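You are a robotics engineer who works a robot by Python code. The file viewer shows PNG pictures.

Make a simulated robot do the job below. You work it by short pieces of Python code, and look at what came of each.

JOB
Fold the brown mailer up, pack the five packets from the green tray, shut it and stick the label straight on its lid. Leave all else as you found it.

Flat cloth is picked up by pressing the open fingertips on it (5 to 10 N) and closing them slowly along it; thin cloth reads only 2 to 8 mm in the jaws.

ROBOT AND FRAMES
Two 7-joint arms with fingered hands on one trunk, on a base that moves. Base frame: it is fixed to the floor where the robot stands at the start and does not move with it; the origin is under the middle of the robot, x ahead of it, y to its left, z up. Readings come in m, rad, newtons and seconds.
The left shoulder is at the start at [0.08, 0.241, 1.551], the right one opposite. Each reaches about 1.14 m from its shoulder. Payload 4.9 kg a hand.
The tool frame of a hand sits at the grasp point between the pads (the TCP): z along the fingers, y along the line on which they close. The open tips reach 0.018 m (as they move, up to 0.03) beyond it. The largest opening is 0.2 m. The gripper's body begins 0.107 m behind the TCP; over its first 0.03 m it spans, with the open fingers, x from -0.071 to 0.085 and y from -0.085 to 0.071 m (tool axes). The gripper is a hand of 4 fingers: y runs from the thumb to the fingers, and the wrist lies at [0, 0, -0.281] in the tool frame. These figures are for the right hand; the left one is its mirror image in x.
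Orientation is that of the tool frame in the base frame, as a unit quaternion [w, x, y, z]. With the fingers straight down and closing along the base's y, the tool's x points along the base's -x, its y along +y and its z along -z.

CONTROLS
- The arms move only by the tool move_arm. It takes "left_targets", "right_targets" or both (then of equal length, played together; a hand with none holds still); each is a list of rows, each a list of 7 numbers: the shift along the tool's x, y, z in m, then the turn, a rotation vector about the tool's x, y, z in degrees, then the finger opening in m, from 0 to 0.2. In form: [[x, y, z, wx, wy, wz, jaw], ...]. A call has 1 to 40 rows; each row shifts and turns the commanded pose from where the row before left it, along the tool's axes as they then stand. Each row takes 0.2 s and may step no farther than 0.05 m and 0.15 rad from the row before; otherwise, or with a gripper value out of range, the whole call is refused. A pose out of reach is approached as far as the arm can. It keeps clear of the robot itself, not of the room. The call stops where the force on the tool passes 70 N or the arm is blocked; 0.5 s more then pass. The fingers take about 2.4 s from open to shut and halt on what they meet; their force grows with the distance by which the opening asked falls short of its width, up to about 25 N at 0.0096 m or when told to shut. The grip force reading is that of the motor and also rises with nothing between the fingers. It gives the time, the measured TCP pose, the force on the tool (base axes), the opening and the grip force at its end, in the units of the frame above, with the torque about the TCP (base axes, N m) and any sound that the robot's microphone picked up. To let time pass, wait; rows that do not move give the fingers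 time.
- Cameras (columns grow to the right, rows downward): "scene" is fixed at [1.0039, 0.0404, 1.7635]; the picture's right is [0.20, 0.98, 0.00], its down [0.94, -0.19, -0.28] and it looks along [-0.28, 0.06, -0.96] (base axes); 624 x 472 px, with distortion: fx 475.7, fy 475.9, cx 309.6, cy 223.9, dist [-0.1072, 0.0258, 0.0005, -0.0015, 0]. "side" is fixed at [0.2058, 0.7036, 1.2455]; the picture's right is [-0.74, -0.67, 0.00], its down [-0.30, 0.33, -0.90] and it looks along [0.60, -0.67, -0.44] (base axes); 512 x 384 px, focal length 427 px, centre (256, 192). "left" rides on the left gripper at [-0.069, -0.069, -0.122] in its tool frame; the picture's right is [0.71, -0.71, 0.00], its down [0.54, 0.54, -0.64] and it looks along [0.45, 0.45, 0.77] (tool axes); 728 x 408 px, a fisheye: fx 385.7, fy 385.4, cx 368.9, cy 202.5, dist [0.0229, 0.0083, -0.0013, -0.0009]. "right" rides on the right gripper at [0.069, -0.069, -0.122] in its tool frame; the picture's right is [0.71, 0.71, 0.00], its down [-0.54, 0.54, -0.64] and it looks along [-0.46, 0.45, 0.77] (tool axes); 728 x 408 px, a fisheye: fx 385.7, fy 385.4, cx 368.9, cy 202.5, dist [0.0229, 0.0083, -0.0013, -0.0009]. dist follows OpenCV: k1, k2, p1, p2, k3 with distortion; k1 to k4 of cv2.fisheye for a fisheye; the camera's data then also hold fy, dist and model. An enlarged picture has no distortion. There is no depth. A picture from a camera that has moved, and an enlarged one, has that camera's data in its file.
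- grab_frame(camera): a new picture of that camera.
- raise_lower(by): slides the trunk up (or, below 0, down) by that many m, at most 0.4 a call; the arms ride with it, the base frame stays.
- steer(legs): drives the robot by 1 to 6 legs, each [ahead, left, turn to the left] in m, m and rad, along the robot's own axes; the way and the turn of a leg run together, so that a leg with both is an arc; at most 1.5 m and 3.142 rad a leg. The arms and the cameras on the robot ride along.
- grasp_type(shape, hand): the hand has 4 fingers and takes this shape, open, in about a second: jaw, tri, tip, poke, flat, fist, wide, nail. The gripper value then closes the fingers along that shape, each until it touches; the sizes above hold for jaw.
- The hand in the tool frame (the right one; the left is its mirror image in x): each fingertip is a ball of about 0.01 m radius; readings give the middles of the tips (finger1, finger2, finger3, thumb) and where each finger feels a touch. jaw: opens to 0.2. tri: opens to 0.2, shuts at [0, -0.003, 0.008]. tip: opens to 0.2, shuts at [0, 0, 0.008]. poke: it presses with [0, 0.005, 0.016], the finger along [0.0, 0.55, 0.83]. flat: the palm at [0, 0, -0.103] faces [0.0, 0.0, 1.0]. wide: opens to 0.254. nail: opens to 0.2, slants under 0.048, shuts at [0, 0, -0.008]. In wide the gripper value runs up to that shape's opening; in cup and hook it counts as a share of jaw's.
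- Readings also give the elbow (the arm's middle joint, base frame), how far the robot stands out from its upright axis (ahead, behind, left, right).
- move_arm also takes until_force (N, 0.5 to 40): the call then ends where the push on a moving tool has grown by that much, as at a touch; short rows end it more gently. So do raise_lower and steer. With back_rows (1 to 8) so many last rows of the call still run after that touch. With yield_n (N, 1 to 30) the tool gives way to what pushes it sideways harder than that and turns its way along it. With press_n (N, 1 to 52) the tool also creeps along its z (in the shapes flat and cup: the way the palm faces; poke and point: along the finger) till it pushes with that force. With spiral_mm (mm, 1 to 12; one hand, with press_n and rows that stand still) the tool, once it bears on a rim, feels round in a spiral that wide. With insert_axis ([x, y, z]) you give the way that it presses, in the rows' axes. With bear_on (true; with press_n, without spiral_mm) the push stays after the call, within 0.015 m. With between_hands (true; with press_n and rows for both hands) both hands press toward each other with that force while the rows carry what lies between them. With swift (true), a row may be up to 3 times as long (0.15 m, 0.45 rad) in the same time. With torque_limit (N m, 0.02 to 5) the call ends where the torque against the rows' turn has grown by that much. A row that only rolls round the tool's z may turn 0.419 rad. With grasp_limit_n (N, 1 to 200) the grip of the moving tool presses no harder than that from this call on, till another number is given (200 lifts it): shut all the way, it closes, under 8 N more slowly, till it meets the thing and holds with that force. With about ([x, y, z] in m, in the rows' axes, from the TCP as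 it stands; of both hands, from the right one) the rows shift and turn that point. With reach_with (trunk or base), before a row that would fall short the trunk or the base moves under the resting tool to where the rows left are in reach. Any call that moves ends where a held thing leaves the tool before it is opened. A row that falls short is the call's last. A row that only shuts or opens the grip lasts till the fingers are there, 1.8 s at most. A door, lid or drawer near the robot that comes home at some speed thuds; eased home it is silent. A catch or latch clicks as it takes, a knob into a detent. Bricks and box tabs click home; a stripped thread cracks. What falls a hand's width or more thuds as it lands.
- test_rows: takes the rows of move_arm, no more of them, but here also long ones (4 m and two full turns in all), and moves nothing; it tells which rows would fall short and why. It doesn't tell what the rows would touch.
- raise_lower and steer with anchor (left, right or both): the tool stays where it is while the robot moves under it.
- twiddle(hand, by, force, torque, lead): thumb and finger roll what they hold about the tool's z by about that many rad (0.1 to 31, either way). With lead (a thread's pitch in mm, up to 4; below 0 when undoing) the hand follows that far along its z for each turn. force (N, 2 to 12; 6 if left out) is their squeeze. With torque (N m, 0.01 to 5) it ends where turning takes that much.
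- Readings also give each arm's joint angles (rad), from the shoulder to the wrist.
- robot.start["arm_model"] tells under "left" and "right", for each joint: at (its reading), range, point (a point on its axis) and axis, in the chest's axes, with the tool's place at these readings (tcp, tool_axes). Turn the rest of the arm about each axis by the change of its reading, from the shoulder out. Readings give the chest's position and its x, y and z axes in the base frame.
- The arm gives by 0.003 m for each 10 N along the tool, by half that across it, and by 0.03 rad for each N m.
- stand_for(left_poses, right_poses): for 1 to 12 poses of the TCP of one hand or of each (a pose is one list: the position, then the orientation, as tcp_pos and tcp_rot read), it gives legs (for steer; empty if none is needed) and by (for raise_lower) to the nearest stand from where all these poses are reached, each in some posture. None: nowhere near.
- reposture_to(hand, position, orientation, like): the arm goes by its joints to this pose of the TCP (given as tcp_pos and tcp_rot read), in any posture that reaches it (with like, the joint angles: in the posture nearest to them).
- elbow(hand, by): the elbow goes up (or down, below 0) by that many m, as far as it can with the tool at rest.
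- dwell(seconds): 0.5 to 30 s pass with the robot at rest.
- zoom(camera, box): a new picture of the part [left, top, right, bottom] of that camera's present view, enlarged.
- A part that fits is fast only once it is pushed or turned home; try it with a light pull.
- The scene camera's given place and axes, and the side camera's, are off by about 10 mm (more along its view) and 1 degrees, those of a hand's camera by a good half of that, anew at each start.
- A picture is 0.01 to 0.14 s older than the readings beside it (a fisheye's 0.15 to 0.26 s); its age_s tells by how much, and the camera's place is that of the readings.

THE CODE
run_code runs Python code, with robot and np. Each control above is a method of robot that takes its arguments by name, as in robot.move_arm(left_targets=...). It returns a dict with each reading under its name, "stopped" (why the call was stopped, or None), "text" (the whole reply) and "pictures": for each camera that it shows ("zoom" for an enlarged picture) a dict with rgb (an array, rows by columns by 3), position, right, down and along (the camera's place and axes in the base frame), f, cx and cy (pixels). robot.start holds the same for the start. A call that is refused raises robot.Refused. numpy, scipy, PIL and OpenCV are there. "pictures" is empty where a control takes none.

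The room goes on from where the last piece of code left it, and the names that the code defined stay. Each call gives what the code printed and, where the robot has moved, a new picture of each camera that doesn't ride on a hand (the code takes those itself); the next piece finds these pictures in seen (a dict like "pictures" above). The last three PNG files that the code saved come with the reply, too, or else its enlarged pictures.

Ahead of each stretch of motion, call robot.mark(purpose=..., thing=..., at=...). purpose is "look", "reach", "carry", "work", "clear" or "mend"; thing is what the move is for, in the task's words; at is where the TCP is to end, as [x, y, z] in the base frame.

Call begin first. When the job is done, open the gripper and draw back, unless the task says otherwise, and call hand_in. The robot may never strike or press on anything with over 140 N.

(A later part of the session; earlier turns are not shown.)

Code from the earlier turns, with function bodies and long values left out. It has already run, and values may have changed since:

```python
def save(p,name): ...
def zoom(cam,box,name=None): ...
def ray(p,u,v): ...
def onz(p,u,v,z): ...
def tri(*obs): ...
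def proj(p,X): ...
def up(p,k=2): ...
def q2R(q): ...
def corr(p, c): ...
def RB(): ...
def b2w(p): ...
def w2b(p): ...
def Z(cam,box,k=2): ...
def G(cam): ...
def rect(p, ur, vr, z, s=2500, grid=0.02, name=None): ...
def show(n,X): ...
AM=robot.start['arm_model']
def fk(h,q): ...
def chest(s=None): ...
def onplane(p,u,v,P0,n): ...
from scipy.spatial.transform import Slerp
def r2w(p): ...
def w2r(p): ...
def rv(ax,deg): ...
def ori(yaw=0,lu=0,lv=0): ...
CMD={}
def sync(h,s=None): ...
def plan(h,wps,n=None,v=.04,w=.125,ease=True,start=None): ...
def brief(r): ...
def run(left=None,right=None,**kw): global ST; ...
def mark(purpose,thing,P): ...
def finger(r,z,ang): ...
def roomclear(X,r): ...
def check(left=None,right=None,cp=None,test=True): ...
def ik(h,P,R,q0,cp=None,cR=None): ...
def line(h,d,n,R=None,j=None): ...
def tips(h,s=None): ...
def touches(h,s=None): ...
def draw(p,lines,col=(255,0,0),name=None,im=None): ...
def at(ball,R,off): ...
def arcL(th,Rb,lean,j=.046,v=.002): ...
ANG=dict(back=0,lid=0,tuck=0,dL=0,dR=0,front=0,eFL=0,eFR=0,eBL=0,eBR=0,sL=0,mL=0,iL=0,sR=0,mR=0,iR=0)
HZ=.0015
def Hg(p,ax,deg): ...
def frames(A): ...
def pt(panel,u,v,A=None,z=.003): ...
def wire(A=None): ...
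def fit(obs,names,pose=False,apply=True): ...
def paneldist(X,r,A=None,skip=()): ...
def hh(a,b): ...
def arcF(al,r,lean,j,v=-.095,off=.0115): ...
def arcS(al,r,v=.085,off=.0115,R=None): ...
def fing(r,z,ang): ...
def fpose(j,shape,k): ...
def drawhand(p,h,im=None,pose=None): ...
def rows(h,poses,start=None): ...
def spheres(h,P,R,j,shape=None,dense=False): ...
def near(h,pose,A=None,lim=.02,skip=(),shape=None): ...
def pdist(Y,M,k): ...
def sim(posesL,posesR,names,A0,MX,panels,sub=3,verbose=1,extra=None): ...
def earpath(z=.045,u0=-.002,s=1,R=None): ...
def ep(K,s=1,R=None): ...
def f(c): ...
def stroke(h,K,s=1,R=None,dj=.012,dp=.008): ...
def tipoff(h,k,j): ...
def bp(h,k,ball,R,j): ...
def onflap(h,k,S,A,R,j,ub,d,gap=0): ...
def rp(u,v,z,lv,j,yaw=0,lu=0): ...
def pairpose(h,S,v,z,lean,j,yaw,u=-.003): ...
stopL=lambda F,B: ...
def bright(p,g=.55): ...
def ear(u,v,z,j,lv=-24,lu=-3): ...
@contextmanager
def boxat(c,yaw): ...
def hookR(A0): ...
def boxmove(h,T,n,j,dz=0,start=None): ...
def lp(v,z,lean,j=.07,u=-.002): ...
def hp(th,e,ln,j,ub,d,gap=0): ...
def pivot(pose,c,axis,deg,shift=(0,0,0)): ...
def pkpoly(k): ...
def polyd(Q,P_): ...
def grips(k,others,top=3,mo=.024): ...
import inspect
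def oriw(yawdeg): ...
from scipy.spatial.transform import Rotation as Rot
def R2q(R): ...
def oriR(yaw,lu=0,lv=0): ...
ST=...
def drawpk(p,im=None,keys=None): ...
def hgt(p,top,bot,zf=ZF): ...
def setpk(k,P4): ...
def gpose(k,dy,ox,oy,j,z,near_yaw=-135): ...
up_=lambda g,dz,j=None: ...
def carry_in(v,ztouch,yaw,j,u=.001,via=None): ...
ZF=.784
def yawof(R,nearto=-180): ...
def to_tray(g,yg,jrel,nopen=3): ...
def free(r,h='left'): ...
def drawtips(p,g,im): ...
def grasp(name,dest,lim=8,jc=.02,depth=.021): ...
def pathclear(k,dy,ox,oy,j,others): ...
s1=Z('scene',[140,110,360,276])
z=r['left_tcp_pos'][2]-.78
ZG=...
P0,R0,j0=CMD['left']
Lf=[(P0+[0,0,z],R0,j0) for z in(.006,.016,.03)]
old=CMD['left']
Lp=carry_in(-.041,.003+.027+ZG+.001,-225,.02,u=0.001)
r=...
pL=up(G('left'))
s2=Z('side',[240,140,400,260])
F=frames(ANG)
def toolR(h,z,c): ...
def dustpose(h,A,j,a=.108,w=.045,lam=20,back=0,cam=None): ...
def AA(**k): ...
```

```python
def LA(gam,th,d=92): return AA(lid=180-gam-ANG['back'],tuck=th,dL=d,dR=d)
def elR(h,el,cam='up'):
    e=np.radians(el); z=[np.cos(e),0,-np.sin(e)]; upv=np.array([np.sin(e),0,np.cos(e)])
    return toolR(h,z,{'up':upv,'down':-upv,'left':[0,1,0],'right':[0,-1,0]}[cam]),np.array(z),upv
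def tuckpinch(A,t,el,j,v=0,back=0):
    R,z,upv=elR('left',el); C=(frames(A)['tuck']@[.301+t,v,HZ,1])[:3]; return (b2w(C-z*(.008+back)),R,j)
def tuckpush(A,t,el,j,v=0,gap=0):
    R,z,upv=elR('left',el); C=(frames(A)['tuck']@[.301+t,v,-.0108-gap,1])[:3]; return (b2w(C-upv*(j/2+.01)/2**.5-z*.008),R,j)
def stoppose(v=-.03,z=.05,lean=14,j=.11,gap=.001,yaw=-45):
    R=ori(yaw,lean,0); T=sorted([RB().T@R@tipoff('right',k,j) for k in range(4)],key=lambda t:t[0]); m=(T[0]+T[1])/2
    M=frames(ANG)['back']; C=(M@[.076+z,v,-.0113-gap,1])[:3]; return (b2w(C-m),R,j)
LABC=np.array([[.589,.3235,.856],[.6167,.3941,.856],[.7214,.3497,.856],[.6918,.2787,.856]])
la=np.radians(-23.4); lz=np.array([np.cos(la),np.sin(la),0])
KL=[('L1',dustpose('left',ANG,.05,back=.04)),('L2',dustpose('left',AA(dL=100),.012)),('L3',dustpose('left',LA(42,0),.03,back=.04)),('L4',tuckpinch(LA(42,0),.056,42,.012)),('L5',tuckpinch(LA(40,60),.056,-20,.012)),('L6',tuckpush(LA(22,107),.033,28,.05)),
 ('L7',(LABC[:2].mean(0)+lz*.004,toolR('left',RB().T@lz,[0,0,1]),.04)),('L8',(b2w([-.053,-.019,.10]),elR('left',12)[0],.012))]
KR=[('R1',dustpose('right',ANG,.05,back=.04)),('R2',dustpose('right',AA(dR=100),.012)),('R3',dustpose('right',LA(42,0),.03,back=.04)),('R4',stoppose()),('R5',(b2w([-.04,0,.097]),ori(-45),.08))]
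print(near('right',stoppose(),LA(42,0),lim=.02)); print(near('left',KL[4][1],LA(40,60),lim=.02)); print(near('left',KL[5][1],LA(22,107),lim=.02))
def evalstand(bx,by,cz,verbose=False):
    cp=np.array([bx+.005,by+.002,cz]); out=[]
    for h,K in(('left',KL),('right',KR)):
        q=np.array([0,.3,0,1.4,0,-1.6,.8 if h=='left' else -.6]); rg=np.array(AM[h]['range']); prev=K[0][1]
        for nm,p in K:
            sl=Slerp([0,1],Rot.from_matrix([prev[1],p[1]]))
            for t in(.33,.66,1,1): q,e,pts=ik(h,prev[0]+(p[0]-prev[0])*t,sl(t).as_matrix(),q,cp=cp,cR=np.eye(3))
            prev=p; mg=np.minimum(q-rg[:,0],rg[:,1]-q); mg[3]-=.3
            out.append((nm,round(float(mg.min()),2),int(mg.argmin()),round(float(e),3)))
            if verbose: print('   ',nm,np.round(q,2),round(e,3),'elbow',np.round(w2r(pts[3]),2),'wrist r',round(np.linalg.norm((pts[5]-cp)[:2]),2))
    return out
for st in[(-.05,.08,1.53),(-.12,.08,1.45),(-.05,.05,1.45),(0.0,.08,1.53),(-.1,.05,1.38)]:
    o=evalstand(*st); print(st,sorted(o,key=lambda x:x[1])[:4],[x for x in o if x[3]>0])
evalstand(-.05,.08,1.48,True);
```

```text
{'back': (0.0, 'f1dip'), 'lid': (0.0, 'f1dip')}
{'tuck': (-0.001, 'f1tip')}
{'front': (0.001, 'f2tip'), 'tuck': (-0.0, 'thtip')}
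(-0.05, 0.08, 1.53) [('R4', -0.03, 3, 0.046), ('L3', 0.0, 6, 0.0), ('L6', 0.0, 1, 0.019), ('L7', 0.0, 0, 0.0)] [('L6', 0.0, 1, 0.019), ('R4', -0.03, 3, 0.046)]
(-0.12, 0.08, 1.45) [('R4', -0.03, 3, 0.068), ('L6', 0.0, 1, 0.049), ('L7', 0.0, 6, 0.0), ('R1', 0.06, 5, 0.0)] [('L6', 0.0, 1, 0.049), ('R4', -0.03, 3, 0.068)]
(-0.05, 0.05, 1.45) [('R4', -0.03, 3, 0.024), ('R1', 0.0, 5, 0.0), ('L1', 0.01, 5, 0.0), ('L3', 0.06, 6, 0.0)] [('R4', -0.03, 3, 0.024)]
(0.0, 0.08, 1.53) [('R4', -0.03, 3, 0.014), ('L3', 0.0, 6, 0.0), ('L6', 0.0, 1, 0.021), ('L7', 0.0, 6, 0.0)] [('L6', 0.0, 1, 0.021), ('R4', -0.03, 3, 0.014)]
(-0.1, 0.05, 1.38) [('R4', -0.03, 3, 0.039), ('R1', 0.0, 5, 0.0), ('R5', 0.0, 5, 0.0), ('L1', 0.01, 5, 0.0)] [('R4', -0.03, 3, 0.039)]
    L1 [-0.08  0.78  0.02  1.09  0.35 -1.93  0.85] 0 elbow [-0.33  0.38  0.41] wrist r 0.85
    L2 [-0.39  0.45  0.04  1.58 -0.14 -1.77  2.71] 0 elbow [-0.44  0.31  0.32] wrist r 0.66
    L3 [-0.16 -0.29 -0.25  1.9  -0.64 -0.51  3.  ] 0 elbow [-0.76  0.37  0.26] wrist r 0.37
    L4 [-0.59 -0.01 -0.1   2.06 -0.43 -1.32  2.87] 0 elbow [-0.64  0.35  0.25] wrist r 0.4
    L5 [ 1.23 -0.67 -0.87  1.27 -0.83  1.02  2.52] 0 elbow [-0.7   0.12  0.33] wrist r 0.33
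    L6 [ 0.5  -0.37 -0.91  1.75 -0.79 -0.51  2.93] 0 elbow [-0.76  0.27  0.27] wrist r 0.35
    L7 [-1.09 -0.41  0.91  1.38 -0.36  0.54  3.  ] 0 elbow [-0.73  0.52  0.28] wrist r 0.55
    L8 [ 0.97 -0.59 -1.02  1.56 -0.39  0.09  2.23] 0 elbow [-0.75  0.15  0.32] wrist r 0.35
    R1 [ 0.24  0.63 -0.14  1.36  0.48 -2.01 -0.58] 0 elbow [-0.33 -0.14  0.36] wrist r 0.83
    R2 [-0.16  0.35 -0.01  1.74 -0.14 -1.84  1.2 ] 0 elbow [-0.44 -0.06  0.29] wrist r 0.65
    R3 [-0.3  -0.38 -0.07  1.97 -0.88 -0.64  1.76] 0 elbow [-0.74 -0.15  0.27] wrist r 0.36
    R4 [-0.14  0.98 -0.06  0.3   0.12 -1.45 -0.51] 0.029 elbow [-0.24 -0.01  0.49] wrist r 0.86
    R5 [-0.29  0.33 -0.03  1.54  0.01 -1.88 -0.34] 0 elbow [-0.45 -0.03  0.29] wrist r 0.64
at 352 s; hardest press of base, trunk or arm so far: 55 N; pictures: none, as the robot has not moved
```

```python
def dustpose(h,A,j,a=.108,w=.045,lam=20,back=0,cam=None):
    s=1 if h=='left' else -1; M=frames(A)['dL' if s>0 else 'dR']; ea=M[:3,0]; ew=s*M[:3,1]; n=M[:3,2]; l=np.radians(lam)
    z=-(np.cos(l)*ea+np.sin(l)*ew); wp=np.cos(l)*ew-np.sin(l)*ea
    c={'in':-wp,'out':wp,'front':n,'back':-n}[cam or('out' if s>0 else 'front')]
    C=(M@[.151+a,s*(.11+w),HZ,1])[:3]; return (b2w(C-z*(.008+back)),toolR(h,z,c),j)
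CAML='right'
def tuckpinch(A,t,el,j,v=0,back=0):
    R,z,upv=elR('left',el,CAML); C=(frames(A)['tuck']@[.301+t,v,HZ,1])[:3]; return (b2w(C-z*(.008+back)),R,j)
def tuckpush(A,t,el,j,v=0,gap=0):
    R,z,upv=elR('left',el,CAML); C=(frames(A)['tuck']@[.301+t,v,-.0108-gap,1])[:3]; return (b2w(C-upv*(j/2+.01)/2**.5-z*.008),R,j)
for lean,j in[(20,.1),(25,.1),(30,.08),(15,.12)]:
    hp=pairpose('right','R',.1245,.079+.011,lean,j,-45,u=-.005); print(lean,j,near('right',hp,LA(42,0),lim=.01),near('right',hp,LA(22,107),lim=.01))
hp=pairpose('right','R',.1245,.09,25,.1,-45,u=-.005)
VT=.02
KL=[('L1',dustpose('left',ANG,.05,back=.035)),('L2',dustpose('left',AA(dL=100),.012)),('L3',dustpose('left',LA(42,0),.03,back=.04)),('L4',tuckpinch(LA(42,0),.056,42,.012,VT)),('L5',tuckpinch(LA(40,60),.056,-15,.012,VT)),('L6',tuckpush(LA(22,107),.033,28,.05,VT)),
 ('L7',(LABC[:2].mean(0)+lz*.004,toolR('left',RB().T@lz,[0,-1,0]),.04)),('L8',(b2w([-.053,-.019,.10]),elR('left',12,'right')[0],.012))]
KR=[('R1',dustpose('right',ANG,.05,back=.035)),('R2',dustpose('right',AA(dR=100),.012)),('R3',dustpose('right',LA(42,0),.03,back=.04)),('R4',hp),('R5',(b2w([-.04,0,.097]),ori(-45),.08))]
def SF(KL_,KR_=None):
    f=lambda K:[[*map(float,p[0]),*map(float,R2q(p[1]))] for _,p in K]
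    a={}
    if KL_: a['left_poses']=f(KL_)
    if KR_: a['right_poses']=f(KR_)
    return robot.stand_for(**a)['text']
print('all',SF(KL,KR)); print('dust',SF(KL[:3],KR[:3])); print('tuck',SF(KL[3:6],KR[3:4])); print('label',SF(KL[6:],KR[4:]))
evalstand(-.05,.08,1.50,True);
print(AM['left']['point'])
```

```text
20 0.1 {'lid': (0.006, 'f2dip'), 'dR': (0.003, 'f2tip'), 'eBR': (0.002, 'f2tip'), 'eFR': (0.005, 'f1tip'), 'sR': (0.001, 'f2tip'), 'mR': (0.001, 'f1tip'), 'iR': (0.004, 'f2tip')} {'lid': (0.003, 'f2tip'), 'tuck': (0.009, 'f1tip'), 'dR': (0.002, 'f2tip'), 'eBR': (0.002, 'f2tip'), 'eFR': (0.005, 'f1tip'), 'sR': (0.001, 'f2tip'), 'mR': (0.001, 'f1tip'), 'iR': (0.004, 'f2tip')}
25 0.1 {'lid': (0.008, 'f2dip'), 'dR': (0.003, 'f2tip'), 'eBR': (0.002, 'f2tip'), 'eFR': (0.005, 'f1tip'), 'sR': (0.001, 'f2tip'), 'mR': (0.001, 'f1tip'), 'iR': (0.004, 'f2tip')} {'lid': (0.003, 'f2tip'), 'tuck': (0.009, 'f1tip'), 'dR': (0.002, 'f2tip'), 'eBR': (0.002, 'f2tip'), 'eFR': (0.005, 'f1tip'), 'sR': (0.001, 'f2tip'), 'mR': (0.001, 'f1tip'), 'iR': (0.004, 'f2tip')}
30 0.08 {'lid': (0.009, 'f2dip'), 'dR': (0.003, 'f2tip'), 'eBR': (0.004, 'f2tip'), 'eFR': (0.005, 'f1tip'), 'sR': (0.001, 'f1tip'), 'mR': (0.001, 'f1tip'), 'iR': (0.004, 'f1tip')} {'lid': (0.004, 'f2tip'), 'dR': (0.002, 'f2tip'), 'eBR': (0.004, 'f2tip'), 'eFR': (0.005, 'f1tip'), 'sR': (0.001, 'f1tip'), 'mR': (0.001, 'f1tip'), 'iR': (0.004, 'f1tip')}
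15 0.12 {'lid': (0.005, 'f2d1'), 'dR': (0.003, 'f2tip'), 'eBR': (0.003, 'f2tip'), 'eFR': (0.005, 'f1tip'), 'sR': (0.001, 'f1tip'), 'mR': (0.001, 'f2tip'), 'iR': (0.004, 'f1tip')} {'lid': (0.002, 'f2tip'), 'tuck': (0.007, 'f1tip'), 'dR': (0.002, 'f2tip'), 'eBR': (0.003, 'f2tip'), 'eFR': (0.005, 'f1tip'), 'sR': (0.001, 'f1tip'), 'mR': (0.001, 'f2tip'), 'iR': (0.004, 'f1tip')}
all legs: [[-0.225, -0.225, 0.0]]
by: -0.3
dust legs: [[0.0, 0.0, -0.262]]
by: 0.0
tuck legs: [[-0.15, 0.0, 0.0]]
by: -0.2
label legs: [[-0.075, 0.0, 0.0]]
by: -0.3
    L1 [-0.52  1.62  2.26  1.24 -1.57 -1.21  3.  ] 0.04 elbow [-0.25  0.22  0.72] wrist r 0.81
    L2 [-1.    1.57  2.18  1.55  1.75  0.72  1.73] 0 elbow [-0.37  0.04  0.7 ] wrist r 0.66
    L3 [-1.87  0.77  2.1   1.76  2.86  0.32  1.86] 0.078 elbow [-0.69  0.08  0.38] wrist r 0.42
    L4 [-1.78  1.13  2.09  2.05  2.86  0.74  3.  ] 0 elbow [-0.68 -0.02  0.51] wrist r 0.4
    L5 [-1.87  0.76  2.05  1.2   2.86 -0.8   3.  ] 0.2 elbow [-0.69  0.08  0.38] wrist r 0.37
    L6 [-1.78  1.04  2.2   1.7   2.86  0.27  3.  ] 0.083 elbow [-0.68 -0.    0.47] wrist r 0.39
    L7 [-1.62  0.7   2.08  1.74  2.86  0.41  3.  ] 0.296 elbow [-0.62  0.1   0.36] wrist r 0.49
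    L8 [-1.79  0.98  2.13  1.49  2.86 -0.1   3.  ] 0.12 elbow [-0.68  0.01  0.45] wrist r 0.41
    R1 [ 0.13  0.6   0.02  1.33  0.37 -1.99 -0.66] 0 elbow [-0.33 -0.12  0.38] wrist r 0.83
    R2 [-0.19  0.33  0.02  1.72 -0.15 -1.79  1.2 ] 0 elbow [-0.45 -0.05  0.31] wrist r 0.65
    R3 [-0.31 -0.38 -0.07  1.92 -0.93 -0.61  1.82] 0 elbow [-0.74 -0.15  0.29] wrist r 0.36
    R4 [ 0.    0.27  0.23  1.48  0.38 -1.78 -0.81] 0 elbow [-0.46 -0.1   0.3 ] wrist r 0.73
    R5 [-0.29  0.33 -0.03  1.51  0.01 -1.83 -0.34] 0 elbow [-0.45 -0.04  0.31] wrist r 0.64
[[0.0753, 0.2416, 0.1106], [0.0756, 0.2416, 0.0003], [0.0915, 0.2395, -0.1329], [0.1693, 0.2287, -0.4388], [0.3048, 0.2085, -0.4191], [0.5552, 0.171, -0.2979], [0.5556, 0.171, -0.3679]]
at 352 s; hardest press of base, trunk or arm so far: 55 N; pictures: scene, side
```

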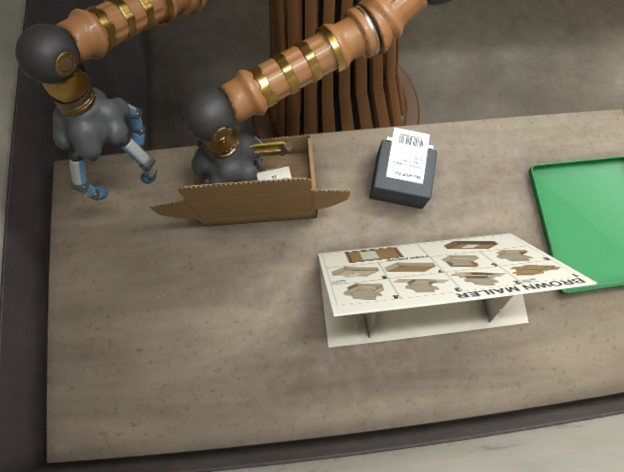

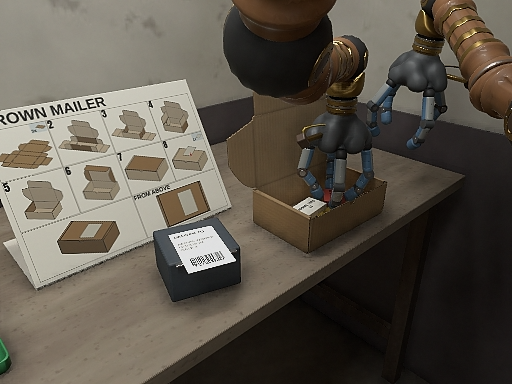

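```python
def emul(st,KL_,KR_,full=False):
    cp=chest()[0]; D=np.array([st[0]+.008,st[1]+.001,st[2]])-cp; a={}
    n=max(len(KL_ or []),len(KR_ or []))
    for h,K in(('left',KL_),('right',KR_)):
        if K: P=[(p[0]-D,p[1],p[2]) for p in K]; P+=[P[-1]]*(n-len(P)); a[h+'_targets']=rows(h,P)
    try: t=robot.test_rows(**a)['text']
    except robot.Refused as e: t='REFUSED '+str(e)
    return t if full else '\n'.join(l for l in t.split('\n') if 'fingertips' not in l)[:700]
seqL=[(b2w([0,.1,.2]),ori(-225),.05),KL[0][1],dustpose('left',ANG,.012),dustpose('left',AA(dL=50),.012),KL[1][1],dustpose('left',LA(70,0,100),.012),dustpose('left',LA(42,0),.012),KL[2][1]]
seqR=[(b2w([0,-.22,.22]),ori(-45),.05),KR[0][1],dustpose('right',ANG,.012),dustpose('right',AA(dR=50),.012),KR[1][1],dustpose('right',LA(70,0,100),.012),dustpose('right',LA(42,0),.012),KR[2][1]]
seqT=[tuckpinch(LA(42,0),.056,42,.05,VT,back=.04),KL[3][1],tuckpinch(LA(41,30),.056,12,.012,VT),KL[4][1],tuckpush(LA(35,85),.045,5,.05,VT),KL[5][1]]
seqB=[(KL[6][1][0]-lz*.05,KL[6][1][1],.04),KL[6][1],(b2w([-.06,.15,.14]),KL[7][1][1],.012),KL[7][1]]
for st in[(-.05,.08,1.53),(-.05,.08,1.45),(-.1,.08,1.5),(0,.08,1.5)]:
    print('==',st); print(' L:',emul(st,seqL+seqT+seqB,None)); print(' R:',emul(st,None,seqR+[hp,KR[4][1]]))
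```

```text
== (-0.05, 0.08, 1.53)
 L: left hand would fall short: row 12 (row 12: joint 1, 7 at its end (1 is at the shoulder); short by 0.004 m and 0.035 rad; another posture of the arm reaches the last pose; with reach_with the robot looks for a place from which the rows are in reach)
 R: right hand would fall short: row 1, 2, 3, 4, 5, 6, 7, 8, 9, 10 (row 1: the arm would meet the other arm; short by 0.233 m and 0.209 rad; the last pose is in reach with the trunk moved by -0.05 m; with reach_with the robot looks for a place from which the rows are in reach)
== (-0.05, 0.08, 1.45)
 L: every row is in reach
 R: right hand would fall short: row 1, 2, 3, 4, 5, 6, 7, 8, 9, 10 (row 1: joint 6 at its end (1 is at the shoulder); short by 0.256 m and 0.227 rad; another posture of the arm reaches the last pose; with reach_with the robot looks for a place from which the rows are in reach)
== (-0.1, 0.08, 1.5)
 L: left hand would fall short: row 12 (row 12: joint 7 at its end (1 is at the shoulder); short by 0.008 m and 0.105 rad; another posture of the arm reaches the last pose; with reach_with the robot looks for a place from which the rows are in reach)
 R: right hand would fall short: row 7, 8, 9, 10 (row 7: the arm would meet the other arm; short by 0.03 m and 0.244 rad; the last pose is in reach with the trunk moved by -0.15 m; with reach_with the robot looks for a place from which the rows are in reach)
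== (0, 0.08, 1.5)
 L: every row is in reach
 R: right hand would fall short: row 1, 2, 3, 4, 5, 6, 7, 8, 9, 10 (row 1: the arm would meet the other arm; short by 0.232 m and 0.209 rad; another posture of the arm reaches the last pose; with reach_with the robot looks for a place from which the rows are in reach)
at 352 s; hardest press of base, trunk or arm so far: 55 N; pictures: scene, side
```

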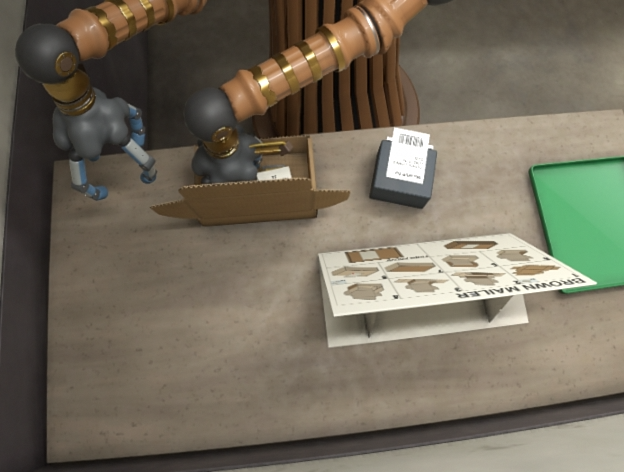

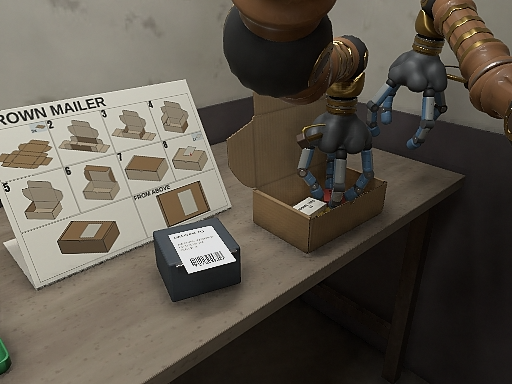

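```python
up1=(b2w([-.12,-.17,.17]),ori(-100,-45,-10),.08)
def seqs():
    sT=[tuckpinch(LA(42,0),.056,42,.05,VT,back=.04),tuckpinch(LA(42,0),.056,42,.012,VT),tuckpinch(LA(41,30),.056,12,.012,VT),tuckpinch(LA(40,60),.056,-15,.012,VT),tuckpush(LA(35,85),.045,5,.05,VT),tuckpush(LA(22,107),.033,28,.05,VT)]
    return seqL+[sT[0]]+sT+seqB, seqR+[up1]+[hp]*6+[KR[4][1]]*4
for CAML in('right','down'):
  for st in[(0,.08,1.5),(-.03,.08,1.48),(0,.12,1.5),(-.03,.12,1.5),(0,.08,1.55)]:
    print('==',CAML,st,emul(st,*seqs()))
```

```text
== right (0, 0.08, 1.5) right hand would fall short: row 9, 10 (row 9: joint 3 at its end (1 is at the shoulder); short by 0.089 m and 0.698 rad; another posture of the arm reaches the last pose; with reach_with the robot looks for a place from which the rows are in reach)
== right (-0.03, 0.08, 1.48) every row is in reach
== right (0, 0.12, 1.5) right hand would fall short: row 8, 9, 10 (row 8: the arm would meet the robot's body; short by 0.024 m and 0.0 rad; another posture of the arm reaches the last pose; with reach_with the robot looks for a place from which the rows are in reach)
== right (-0.03, 0.12, 1.5) every row is in reach
== right (0, 0.08, 1.55) left hand would fall short: row 13 (row 13: joint 1, 7 at its end (1 is at the shoulder); short by 0.003 m and 0.035 rad; another posture of the arm reaches the last pose; with reach_with the robot looks for a place from which the rows are in reach)
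== down (0, 0.08, 1.5) right hand would fall short: row 9, 10 (row 9: joint 3 at its end (1 is at the shoulder); short by 0.089 m and 0.698 rad; another posture of the arm reaches the last pose; with reach_with the robot looks for a place from which the rows are in reach)
== down (-0.03, 0.08, 1.48) every row is in reach
== down (0, 0.12, 1.5) left hand would fall short: row 12 (row 12: the arm would meet the other arm; short by 0.01 m and 0.14 rad; another posture of the arm reaches the last pose; with reach_with the robot looks for a place from which the rows are in reach)
right hand would fall short: row 8, 9, 10 (row 8: the arm would meet the robot's body; short by 0.024 m and 0.0 rad; another posture of the arm reaches the last pose; with reach_with the robot looks for a place from which the rows are in reach)
== down (-0.03, 0.12, 1.5) every row is in reach
== down (0, 0.08, 1.55) every row is in reach
at 352 s; hardest press of base, trunk or arm so far: 55 N; pictures: scene, side
```

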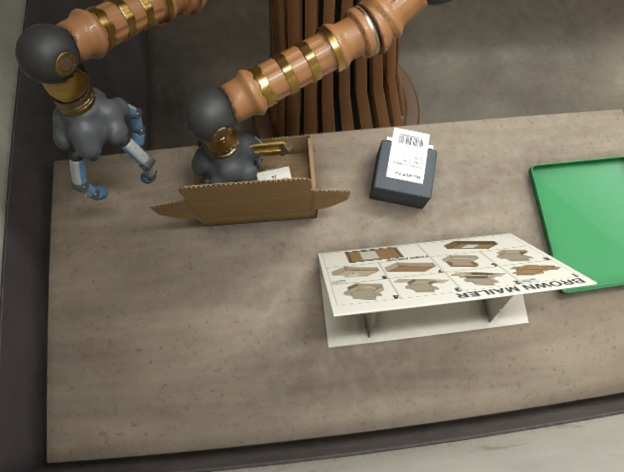

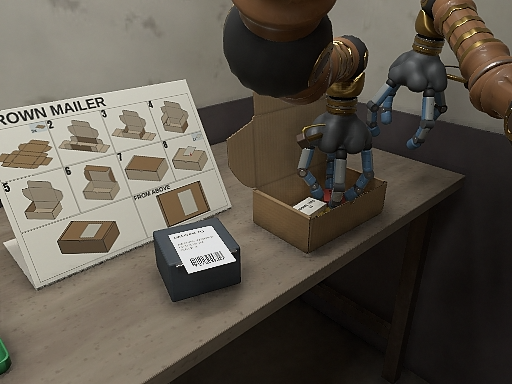

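```python
CAML='left'
KL[6]=('L7',(LABC[:2].mean(0)+lz*.004,toolR('left',RB().T@lz,[0,1,0]),.04)); KL[7]=('L8',(b2w([-.053,-.019,.10]),elR('left',12,'left')[0],.012))
seqB=[(KL[6][1][0]-lz*.05,KL[6][1][1],.04),KL[6][1],(b2w([-.06,.15,.14]),KL[7][1][1],.012),KL[7][1]]
for st in[(-.04,.13,1.54),(-.04,.13,1.5),(-.06,.13,1.53),(-.03,.11,1.54)]:
    print('==',st,emul(st,*seqs()))
q=np.array([0,.3,0,1.4,0,-1.6,-.6])
for p in seqs()[1][:11]:
    for _ in range(3): q,e,pts=ik('right',p[0],p[1],q,cp=np.array([-.035,.131,1.54]),cR=np.eye(3))
    print(np.round(q,2),round(e,3),np.round(w2r(pts[3]),2),np.round(w2r(pts[5]),2))
```

```text
== (-0.04, 0.13, 1.54) every row is in reach
== (-0.04, 0.13, 1.5) every row is in reach
== (-0.06, 0.13, 1.53) every row is in reach
== (-0.03, 0.11, 1.54) right hand would fall short: row 9 (row 9: the arm would meet the robot's body; short by 0.072 m and 0.576 rad; the last pose is in reach with the trunk moved by -0.05 m; with reach_with the robot looks for a place from which the rows are in reach)
[-0.37  0.4   0.69  1.7  -0.28 -2.01 -1.06] 0 [-0.42  0.01  0.36] [-0.04 -0.09  0.5 ]
[ 0.08  0.59  0.23  1.28  0.23 -1.96 -0.84] 0 [-0.33 -0.06  0.41] [ 0.07 -0.14  0.49]
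[ 0.16  0.56  0.06  1.23  0.32 -1.87 -0.78] 0 [-0.34 -0.08  0.4 ] [ 0.06 -0.13  0.45]
[ 0.1   0.3   0.04  1.64  0.22 -1.74  0.14] 0 [-0.44 -0.06  0.35] [-0.04 -0.07  0.46]
[-0.09  0.26  0.01  1.71 -0.12 -1.71  1.14] 0 [-0.46 -0.03  0.34] [-0.07  0.05  0.46]
[-0.15 -0.09 -0.01  1.93 -0.26 -1.2   1.27] 0 [-0.61 -0.06  0.31] [-0.22  0.05  0.38]
[-0.08 -0.33 -0.08  1.76 -0.87 -0.37  1.74] 0 [-0.72 -0.07  0.32] [-0.33  0.03  0.22]
[-0.14 -0.42 -0.06  1.85 -0.91 -0.41  1.79] 0 [-0.76 -0.09  0.33] [-0.37  0.03  0.24]
[-0.66 -0.56  0.49  2.18  0.1  -0.88  0.61] 0 [-0.75 -0.21  0.36] [-0.36 -0.08  0.36]
[-1.87 -0.62  1.57  1.48  1.03 -1.3  -0.47] 0.025 [-0.48 -0.28  0.4 ] [-0.08 -0.16  0.33]
[-1.87 -0.62  1.57  1.48  1.03 -1.3  -0.47] 0.025 [-0.48 -0.28  0.4 ] [-0.08 -0.16  0.33]
at 352 s; hardest press of base, trunk or arm so far: 55 N; pictures: scene, side
```

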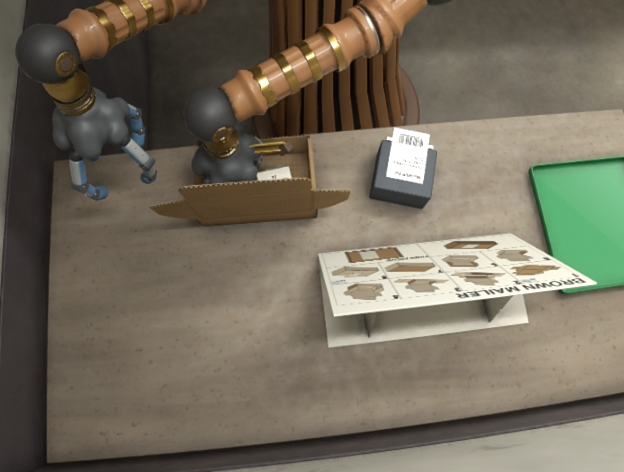

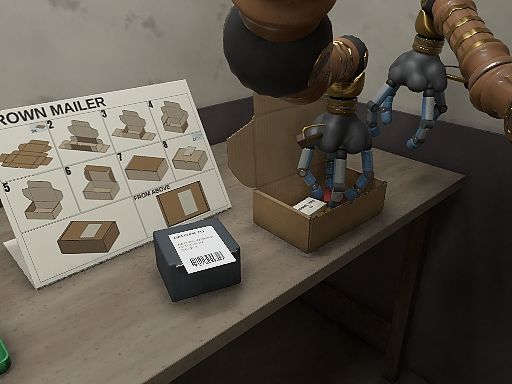

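```python
res_=emul((-.08,.13,1.53),*seqs()); print(res_)
P0,R0,_=CMD['left']; b=w2b(P0)
mark('clear','red packet',P0)
r=run([(P0,R0,.069)])
if free(r) and 'every row' in res_:
    Lp=plan('left',[(b2w([.001,b[1],b[2]+.025]),R0,.069),(b2w([-.002,b[1]+.008,.112]),R0,.066),(b2w([-.015,.04,.17]),ori(-225,-3,3),.06),(b2w([-.015,.13,.20]),ori(-225,-4,8),.05)])
    for i,p in enumerate(Lp): print(i,np.round(w2b(p[0]),3),near('left',p,lim=.02))
    mark('reach','dust flaps of the mailer',Lp[-1][0]); r=run(Lp,grasp_limit_n=200)
s1=Z('scene',[140,110,360,276]); save(s1,'a2.png')
pL=up(G('left')); save(pL,'a1.png')
```

```text
every row is in reach
t 353.1 stopped None
left box [ 0.0014 -0.0408  0.049 ] err [0.     0.0001 0.0001] 0.2deg F [-0.7  0.5  0.2] w 0.0712 gf 0.0 elbow(room) [-0.23  0.46  0.41]
right box [-0.0129 -0.2513  0.1525] err [ 0.0004 -0.0009 -0.0008] 0.0deg F [-0.3 -0.4 -0.9] w 0.1001 gf 0.0 elbow(room) [-0.41  0.14  0.3 ]
  > left_mean force: [0.04, 0.09, 0.26]
  > right_mean force: [0.1, -0.22, -0.13]
  > left joints allow a turn about the tool's z of: [1.92, -4.538]
  > hardest press of base, trunk or arm so far: 55 N
  > stops so far: 1
0 [ 0.001 -0.041  0.069] {'lid': (0.016, 'thpip'), 'dR': (0.019, 'f3pip')}
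1 [-0.    -0.038  0.097] {}
2 [-0.004 -0.024  0.127] {}
3 [-0.011  0.011  0.154] {}
4 [-0.016  0.05   0.175] {}
5 [-0.017  0.083  0.188] {}
6 [-0.016  0.109  0.196] {}
7 [-0.015  0.13   0.2  ] {}
t 355.2 stopped None
left box [-0.0182  0.1315  0.2011] err [-0.003   0.0019  0.0011] 0.5deg F [ 0.4 -1.1 -0.3] w 0.0499 gf 0.0 elbow(room) [-0.32  0.6   0.32]
right box [-0.013  -0.2513  0.1526] err [ 0.0003 -0.0009 -0.0007] 0.0deg F [0. 0. 0.] w 0.1001 gf 0.1 elbow(room) [-0.41  0.14  0.3 ]
  > left joints allow a turn about the tool's z of: [2.793, -4.538]
  > hardest press of base, trunk or arm so far: 55 N
  > stops so far: 1
at 355 s; hardest press of base, trunk or arm so far: 55 N; pictures: scene, side, a2.png, a1.png
```

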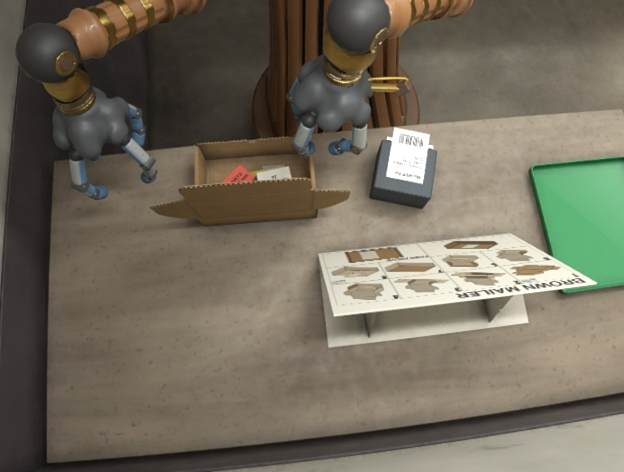

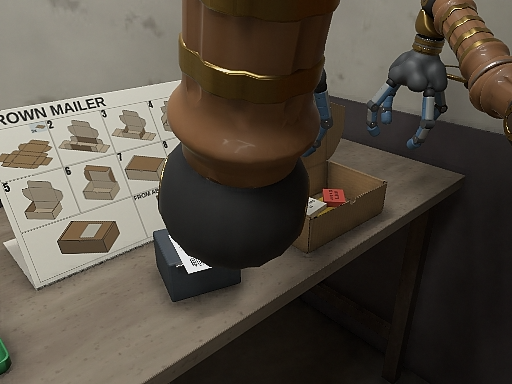

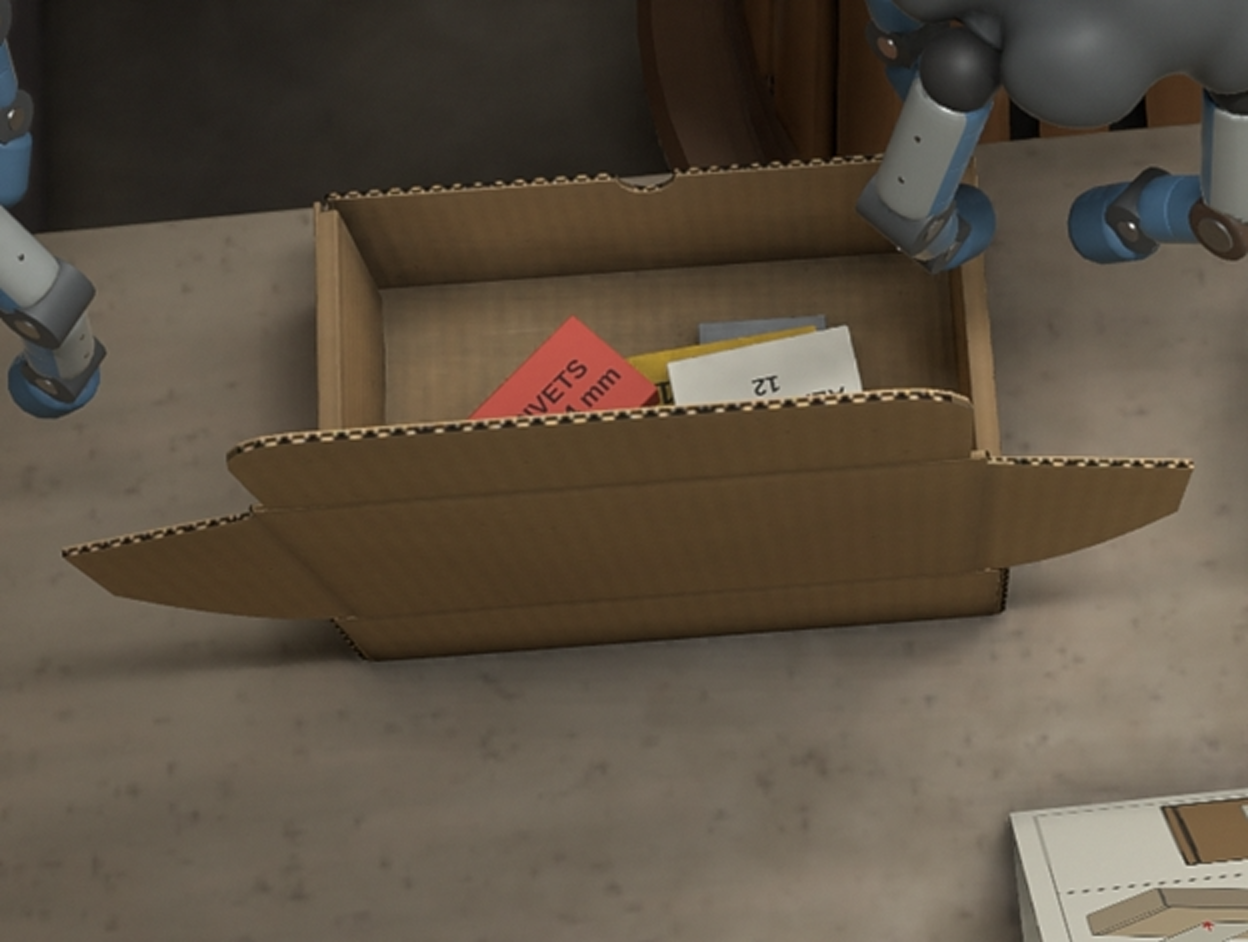

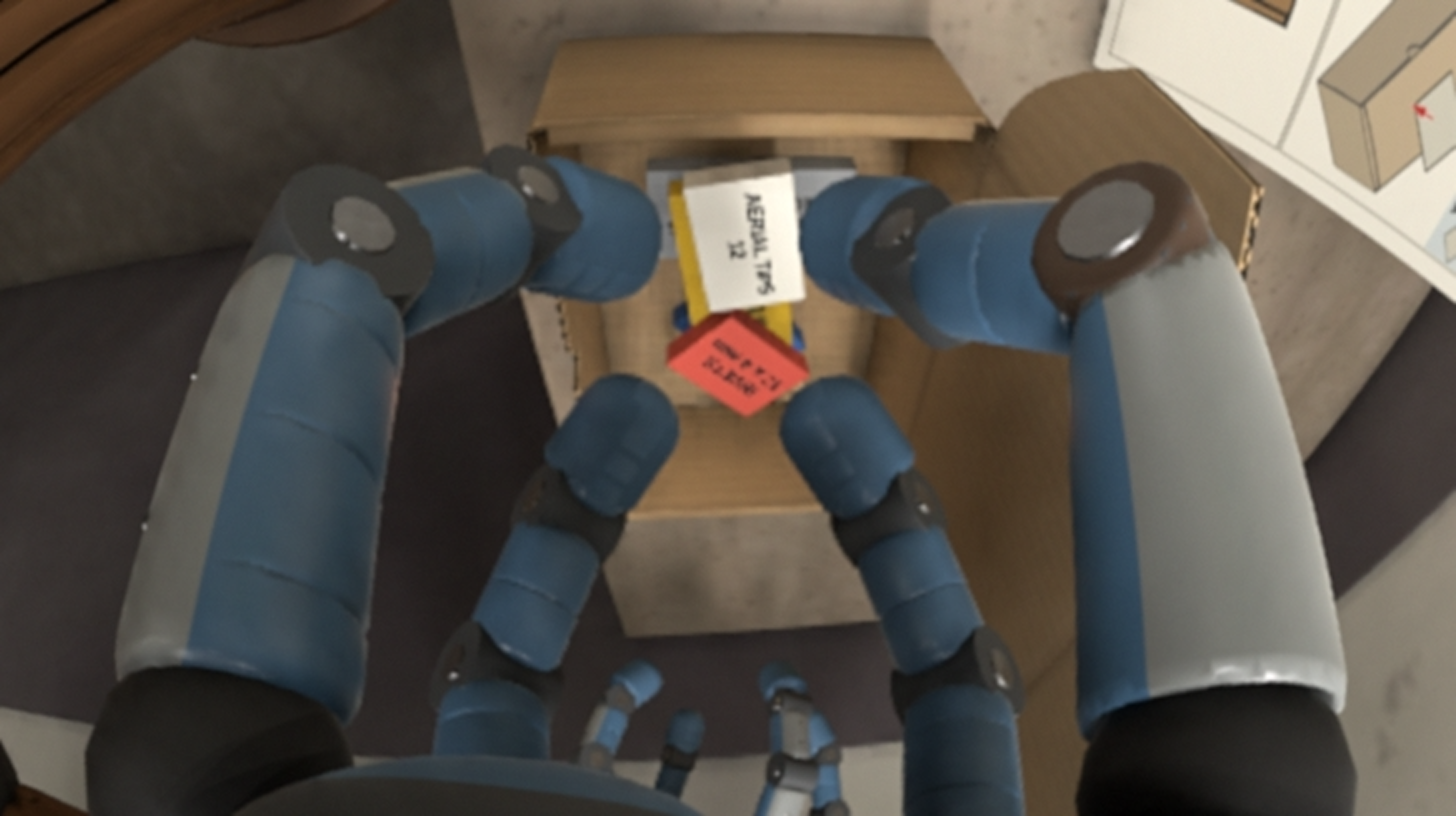

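```python
x,y,hd=ST['robot x, y, heading']
mark('reach','dust flaps of the mailer',CMD['left'][0])
ST=robot.steer(legs=[[round(-.08-x,3),round(.13-y,3),0]],anchor='both'); sync('left'); sync('right'); brief(ST); print(ST['robot x, y, heading'],ST['chest position'],ST['left_joint angles'],ST['right_joint angles'])
JP=.05
def approach(h):
    s=1 if h=='left' else -1; pre=dustpose(h,ANG,JP,back=.04); far=dustpose(h,ANG,JP,back=.062)
    sl=Slerp([0,1],Rot.from_matrix([CMD[h][1],pre[1]])); 
    mid=(b2w(w2b(far[0])+[-.055,s*.005,-.002]),sl(.7).as_matrix(),JP)
    return [mid,(b2w(w2b(far[0])+[-.012,0,0]),pre[1],JP),pre]
Lp=plan('left',approach('left')); Rp=plan('right',approach('right')); n=max(len(Lp),len(Rp))
Lp=plan('left',approach('left'),n=n); Rp=plan('right',approach('right'),n=n)
for a,b in zip(Lp,Rp): print(np.round(w2b(a[0]),3),near('left',a,lim=.02),np.round(w2b(b[0]),3),near('right',b,lim=.02))
check(Lp,Rp)
```

```text
t 362.4 stopped None
left box [-0.0147  0.1361  0.2004] err [0. 0. 0.] 0.0deg F [-0.4 -0.8  0.2] w 0.0495 gf 0.1 elbow(room) [-0.45  0.45  0.38]
right box [-0.011  -0.2488  0.1523] err [0. 0. 0.] 0.0deg F [0.  0.5 0.6] w 0.1001 gf 0.1 elbow(room) [-0.51 -0.05  0.33]
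  > hardest press of base, trunk or arm so far: 55 N
  > stops so far: 1
[-0.072, 0.1316, 0.002] [-0.0665, 0.1316, 1.531] [0.086, 0.508, -0.536, 1.484, 0.375, -1.798, -1.963] [0.033, 0.236, 0.209, 1.7, -0.03, -1.752, -1.197]
[-0.007  0.152  0.215] {} [-0.007 -0.231  0.179] {}
[0.008 0.169 0.232] {} [ 0.004 -0.209  0.213] {}
[0.033 0.182 0.246] {} [ 0.026 -0.189  0.241] {}
[0.068 0.183 0.249] {} [ 0.057 -0.182  0.248] {}
[0.088 0.177 0.247] {} [ 0.085 -0.179  0.249] {}
[0.095 0.171 0.229] {} [ 0.095 -0.171  0.229] {}
rows 6 {'hands': (0.246, 0)}
  q end {'left': array([-0.13,  0.85, -0.02,  0.84,  0.37, -1.73, -2.28]), 'right': array([ 0.2 ,  0.67,  0.02,  1.16,  0.35, -1.91, -0.76])}
  test: every row is in reach
left fingertips at the last pose, as now bent (base frame): [[0.726, 0.199, 0.995], [0.721, 0.153, 1.011], [0.77, 0.148, 1.008], [0.775, 0.193, 0.991]]
right fingertips at the last pose, as now bent (base frame): [[0.671, -0.114, 1.019], [0.755, -0.125, 1.013], [0.743, -0.204, 0.984], [0.659, -0.193, 0.99]]
at 362 s; hardest press of base, trunk or arm so far: 55 N; pictures: scene, side
```

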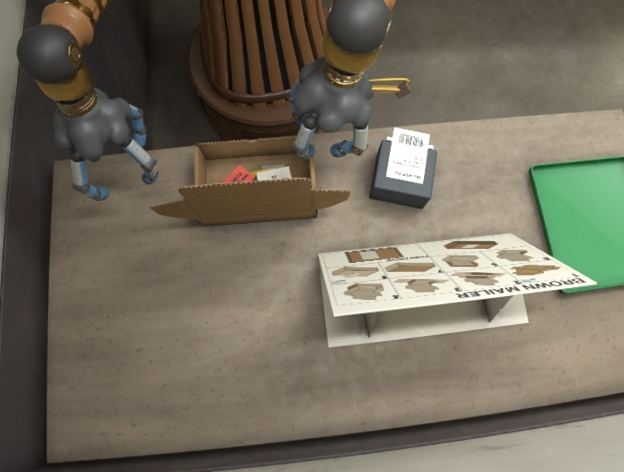

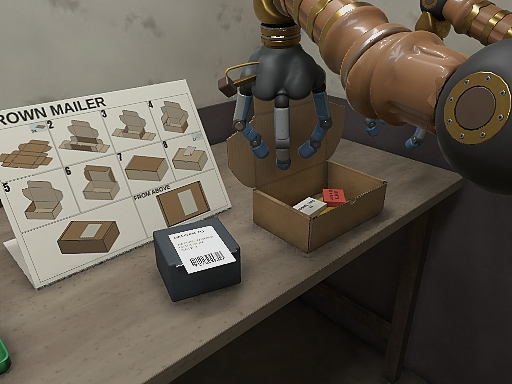

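```python
Lp=plan('left',approach('left'),n=9); Rp=plan('right',approach('right'),n=9)
mark('reach','dust flaps of the mailer',dustpose('left',ANG,.012)[0])
r=run(Lp,Rp)
pL=up(G('left')); draw(pL,wire(),name='a1.png'); pR=up(G('right')); draw(pR,wire(),name='a2.png')
s1=Z('scene',[110,80,390,292]); draw(s1,wire(),name='a3.png')
```

```text
t 365.6 stopped None
left box [0.0958 0.1718 0.2272] err [ 0.0008  0.0003 -0.0015] 0.2deg F [-0.7  0.6 -0.7] w 0.0495 gf 0.0 elbow(room) [-0.34  0.45  0.48]
right box [ 0.0952 -0.1682  0.2299] err [0.0006 0.0031 0.0012] 0.4deg F [-0.1 -0.4  0. ] w 0.0493 gf 0.1 elbow(room) [-0.35 -0.1   0.42]
  > left joints allow a turn about the tool's z of: [0.873, -5.585]
  > right joints allow a turn about the tool's z of: [4.363, -2.443]
  > hardest press of base, trunk or arm so far: 55 N
  > stops so far: 1
at 366 s; hardest press of base, trunk or arm so far: 55 N; pictures: scene, side, a1.png, a2.png, a3.png
```

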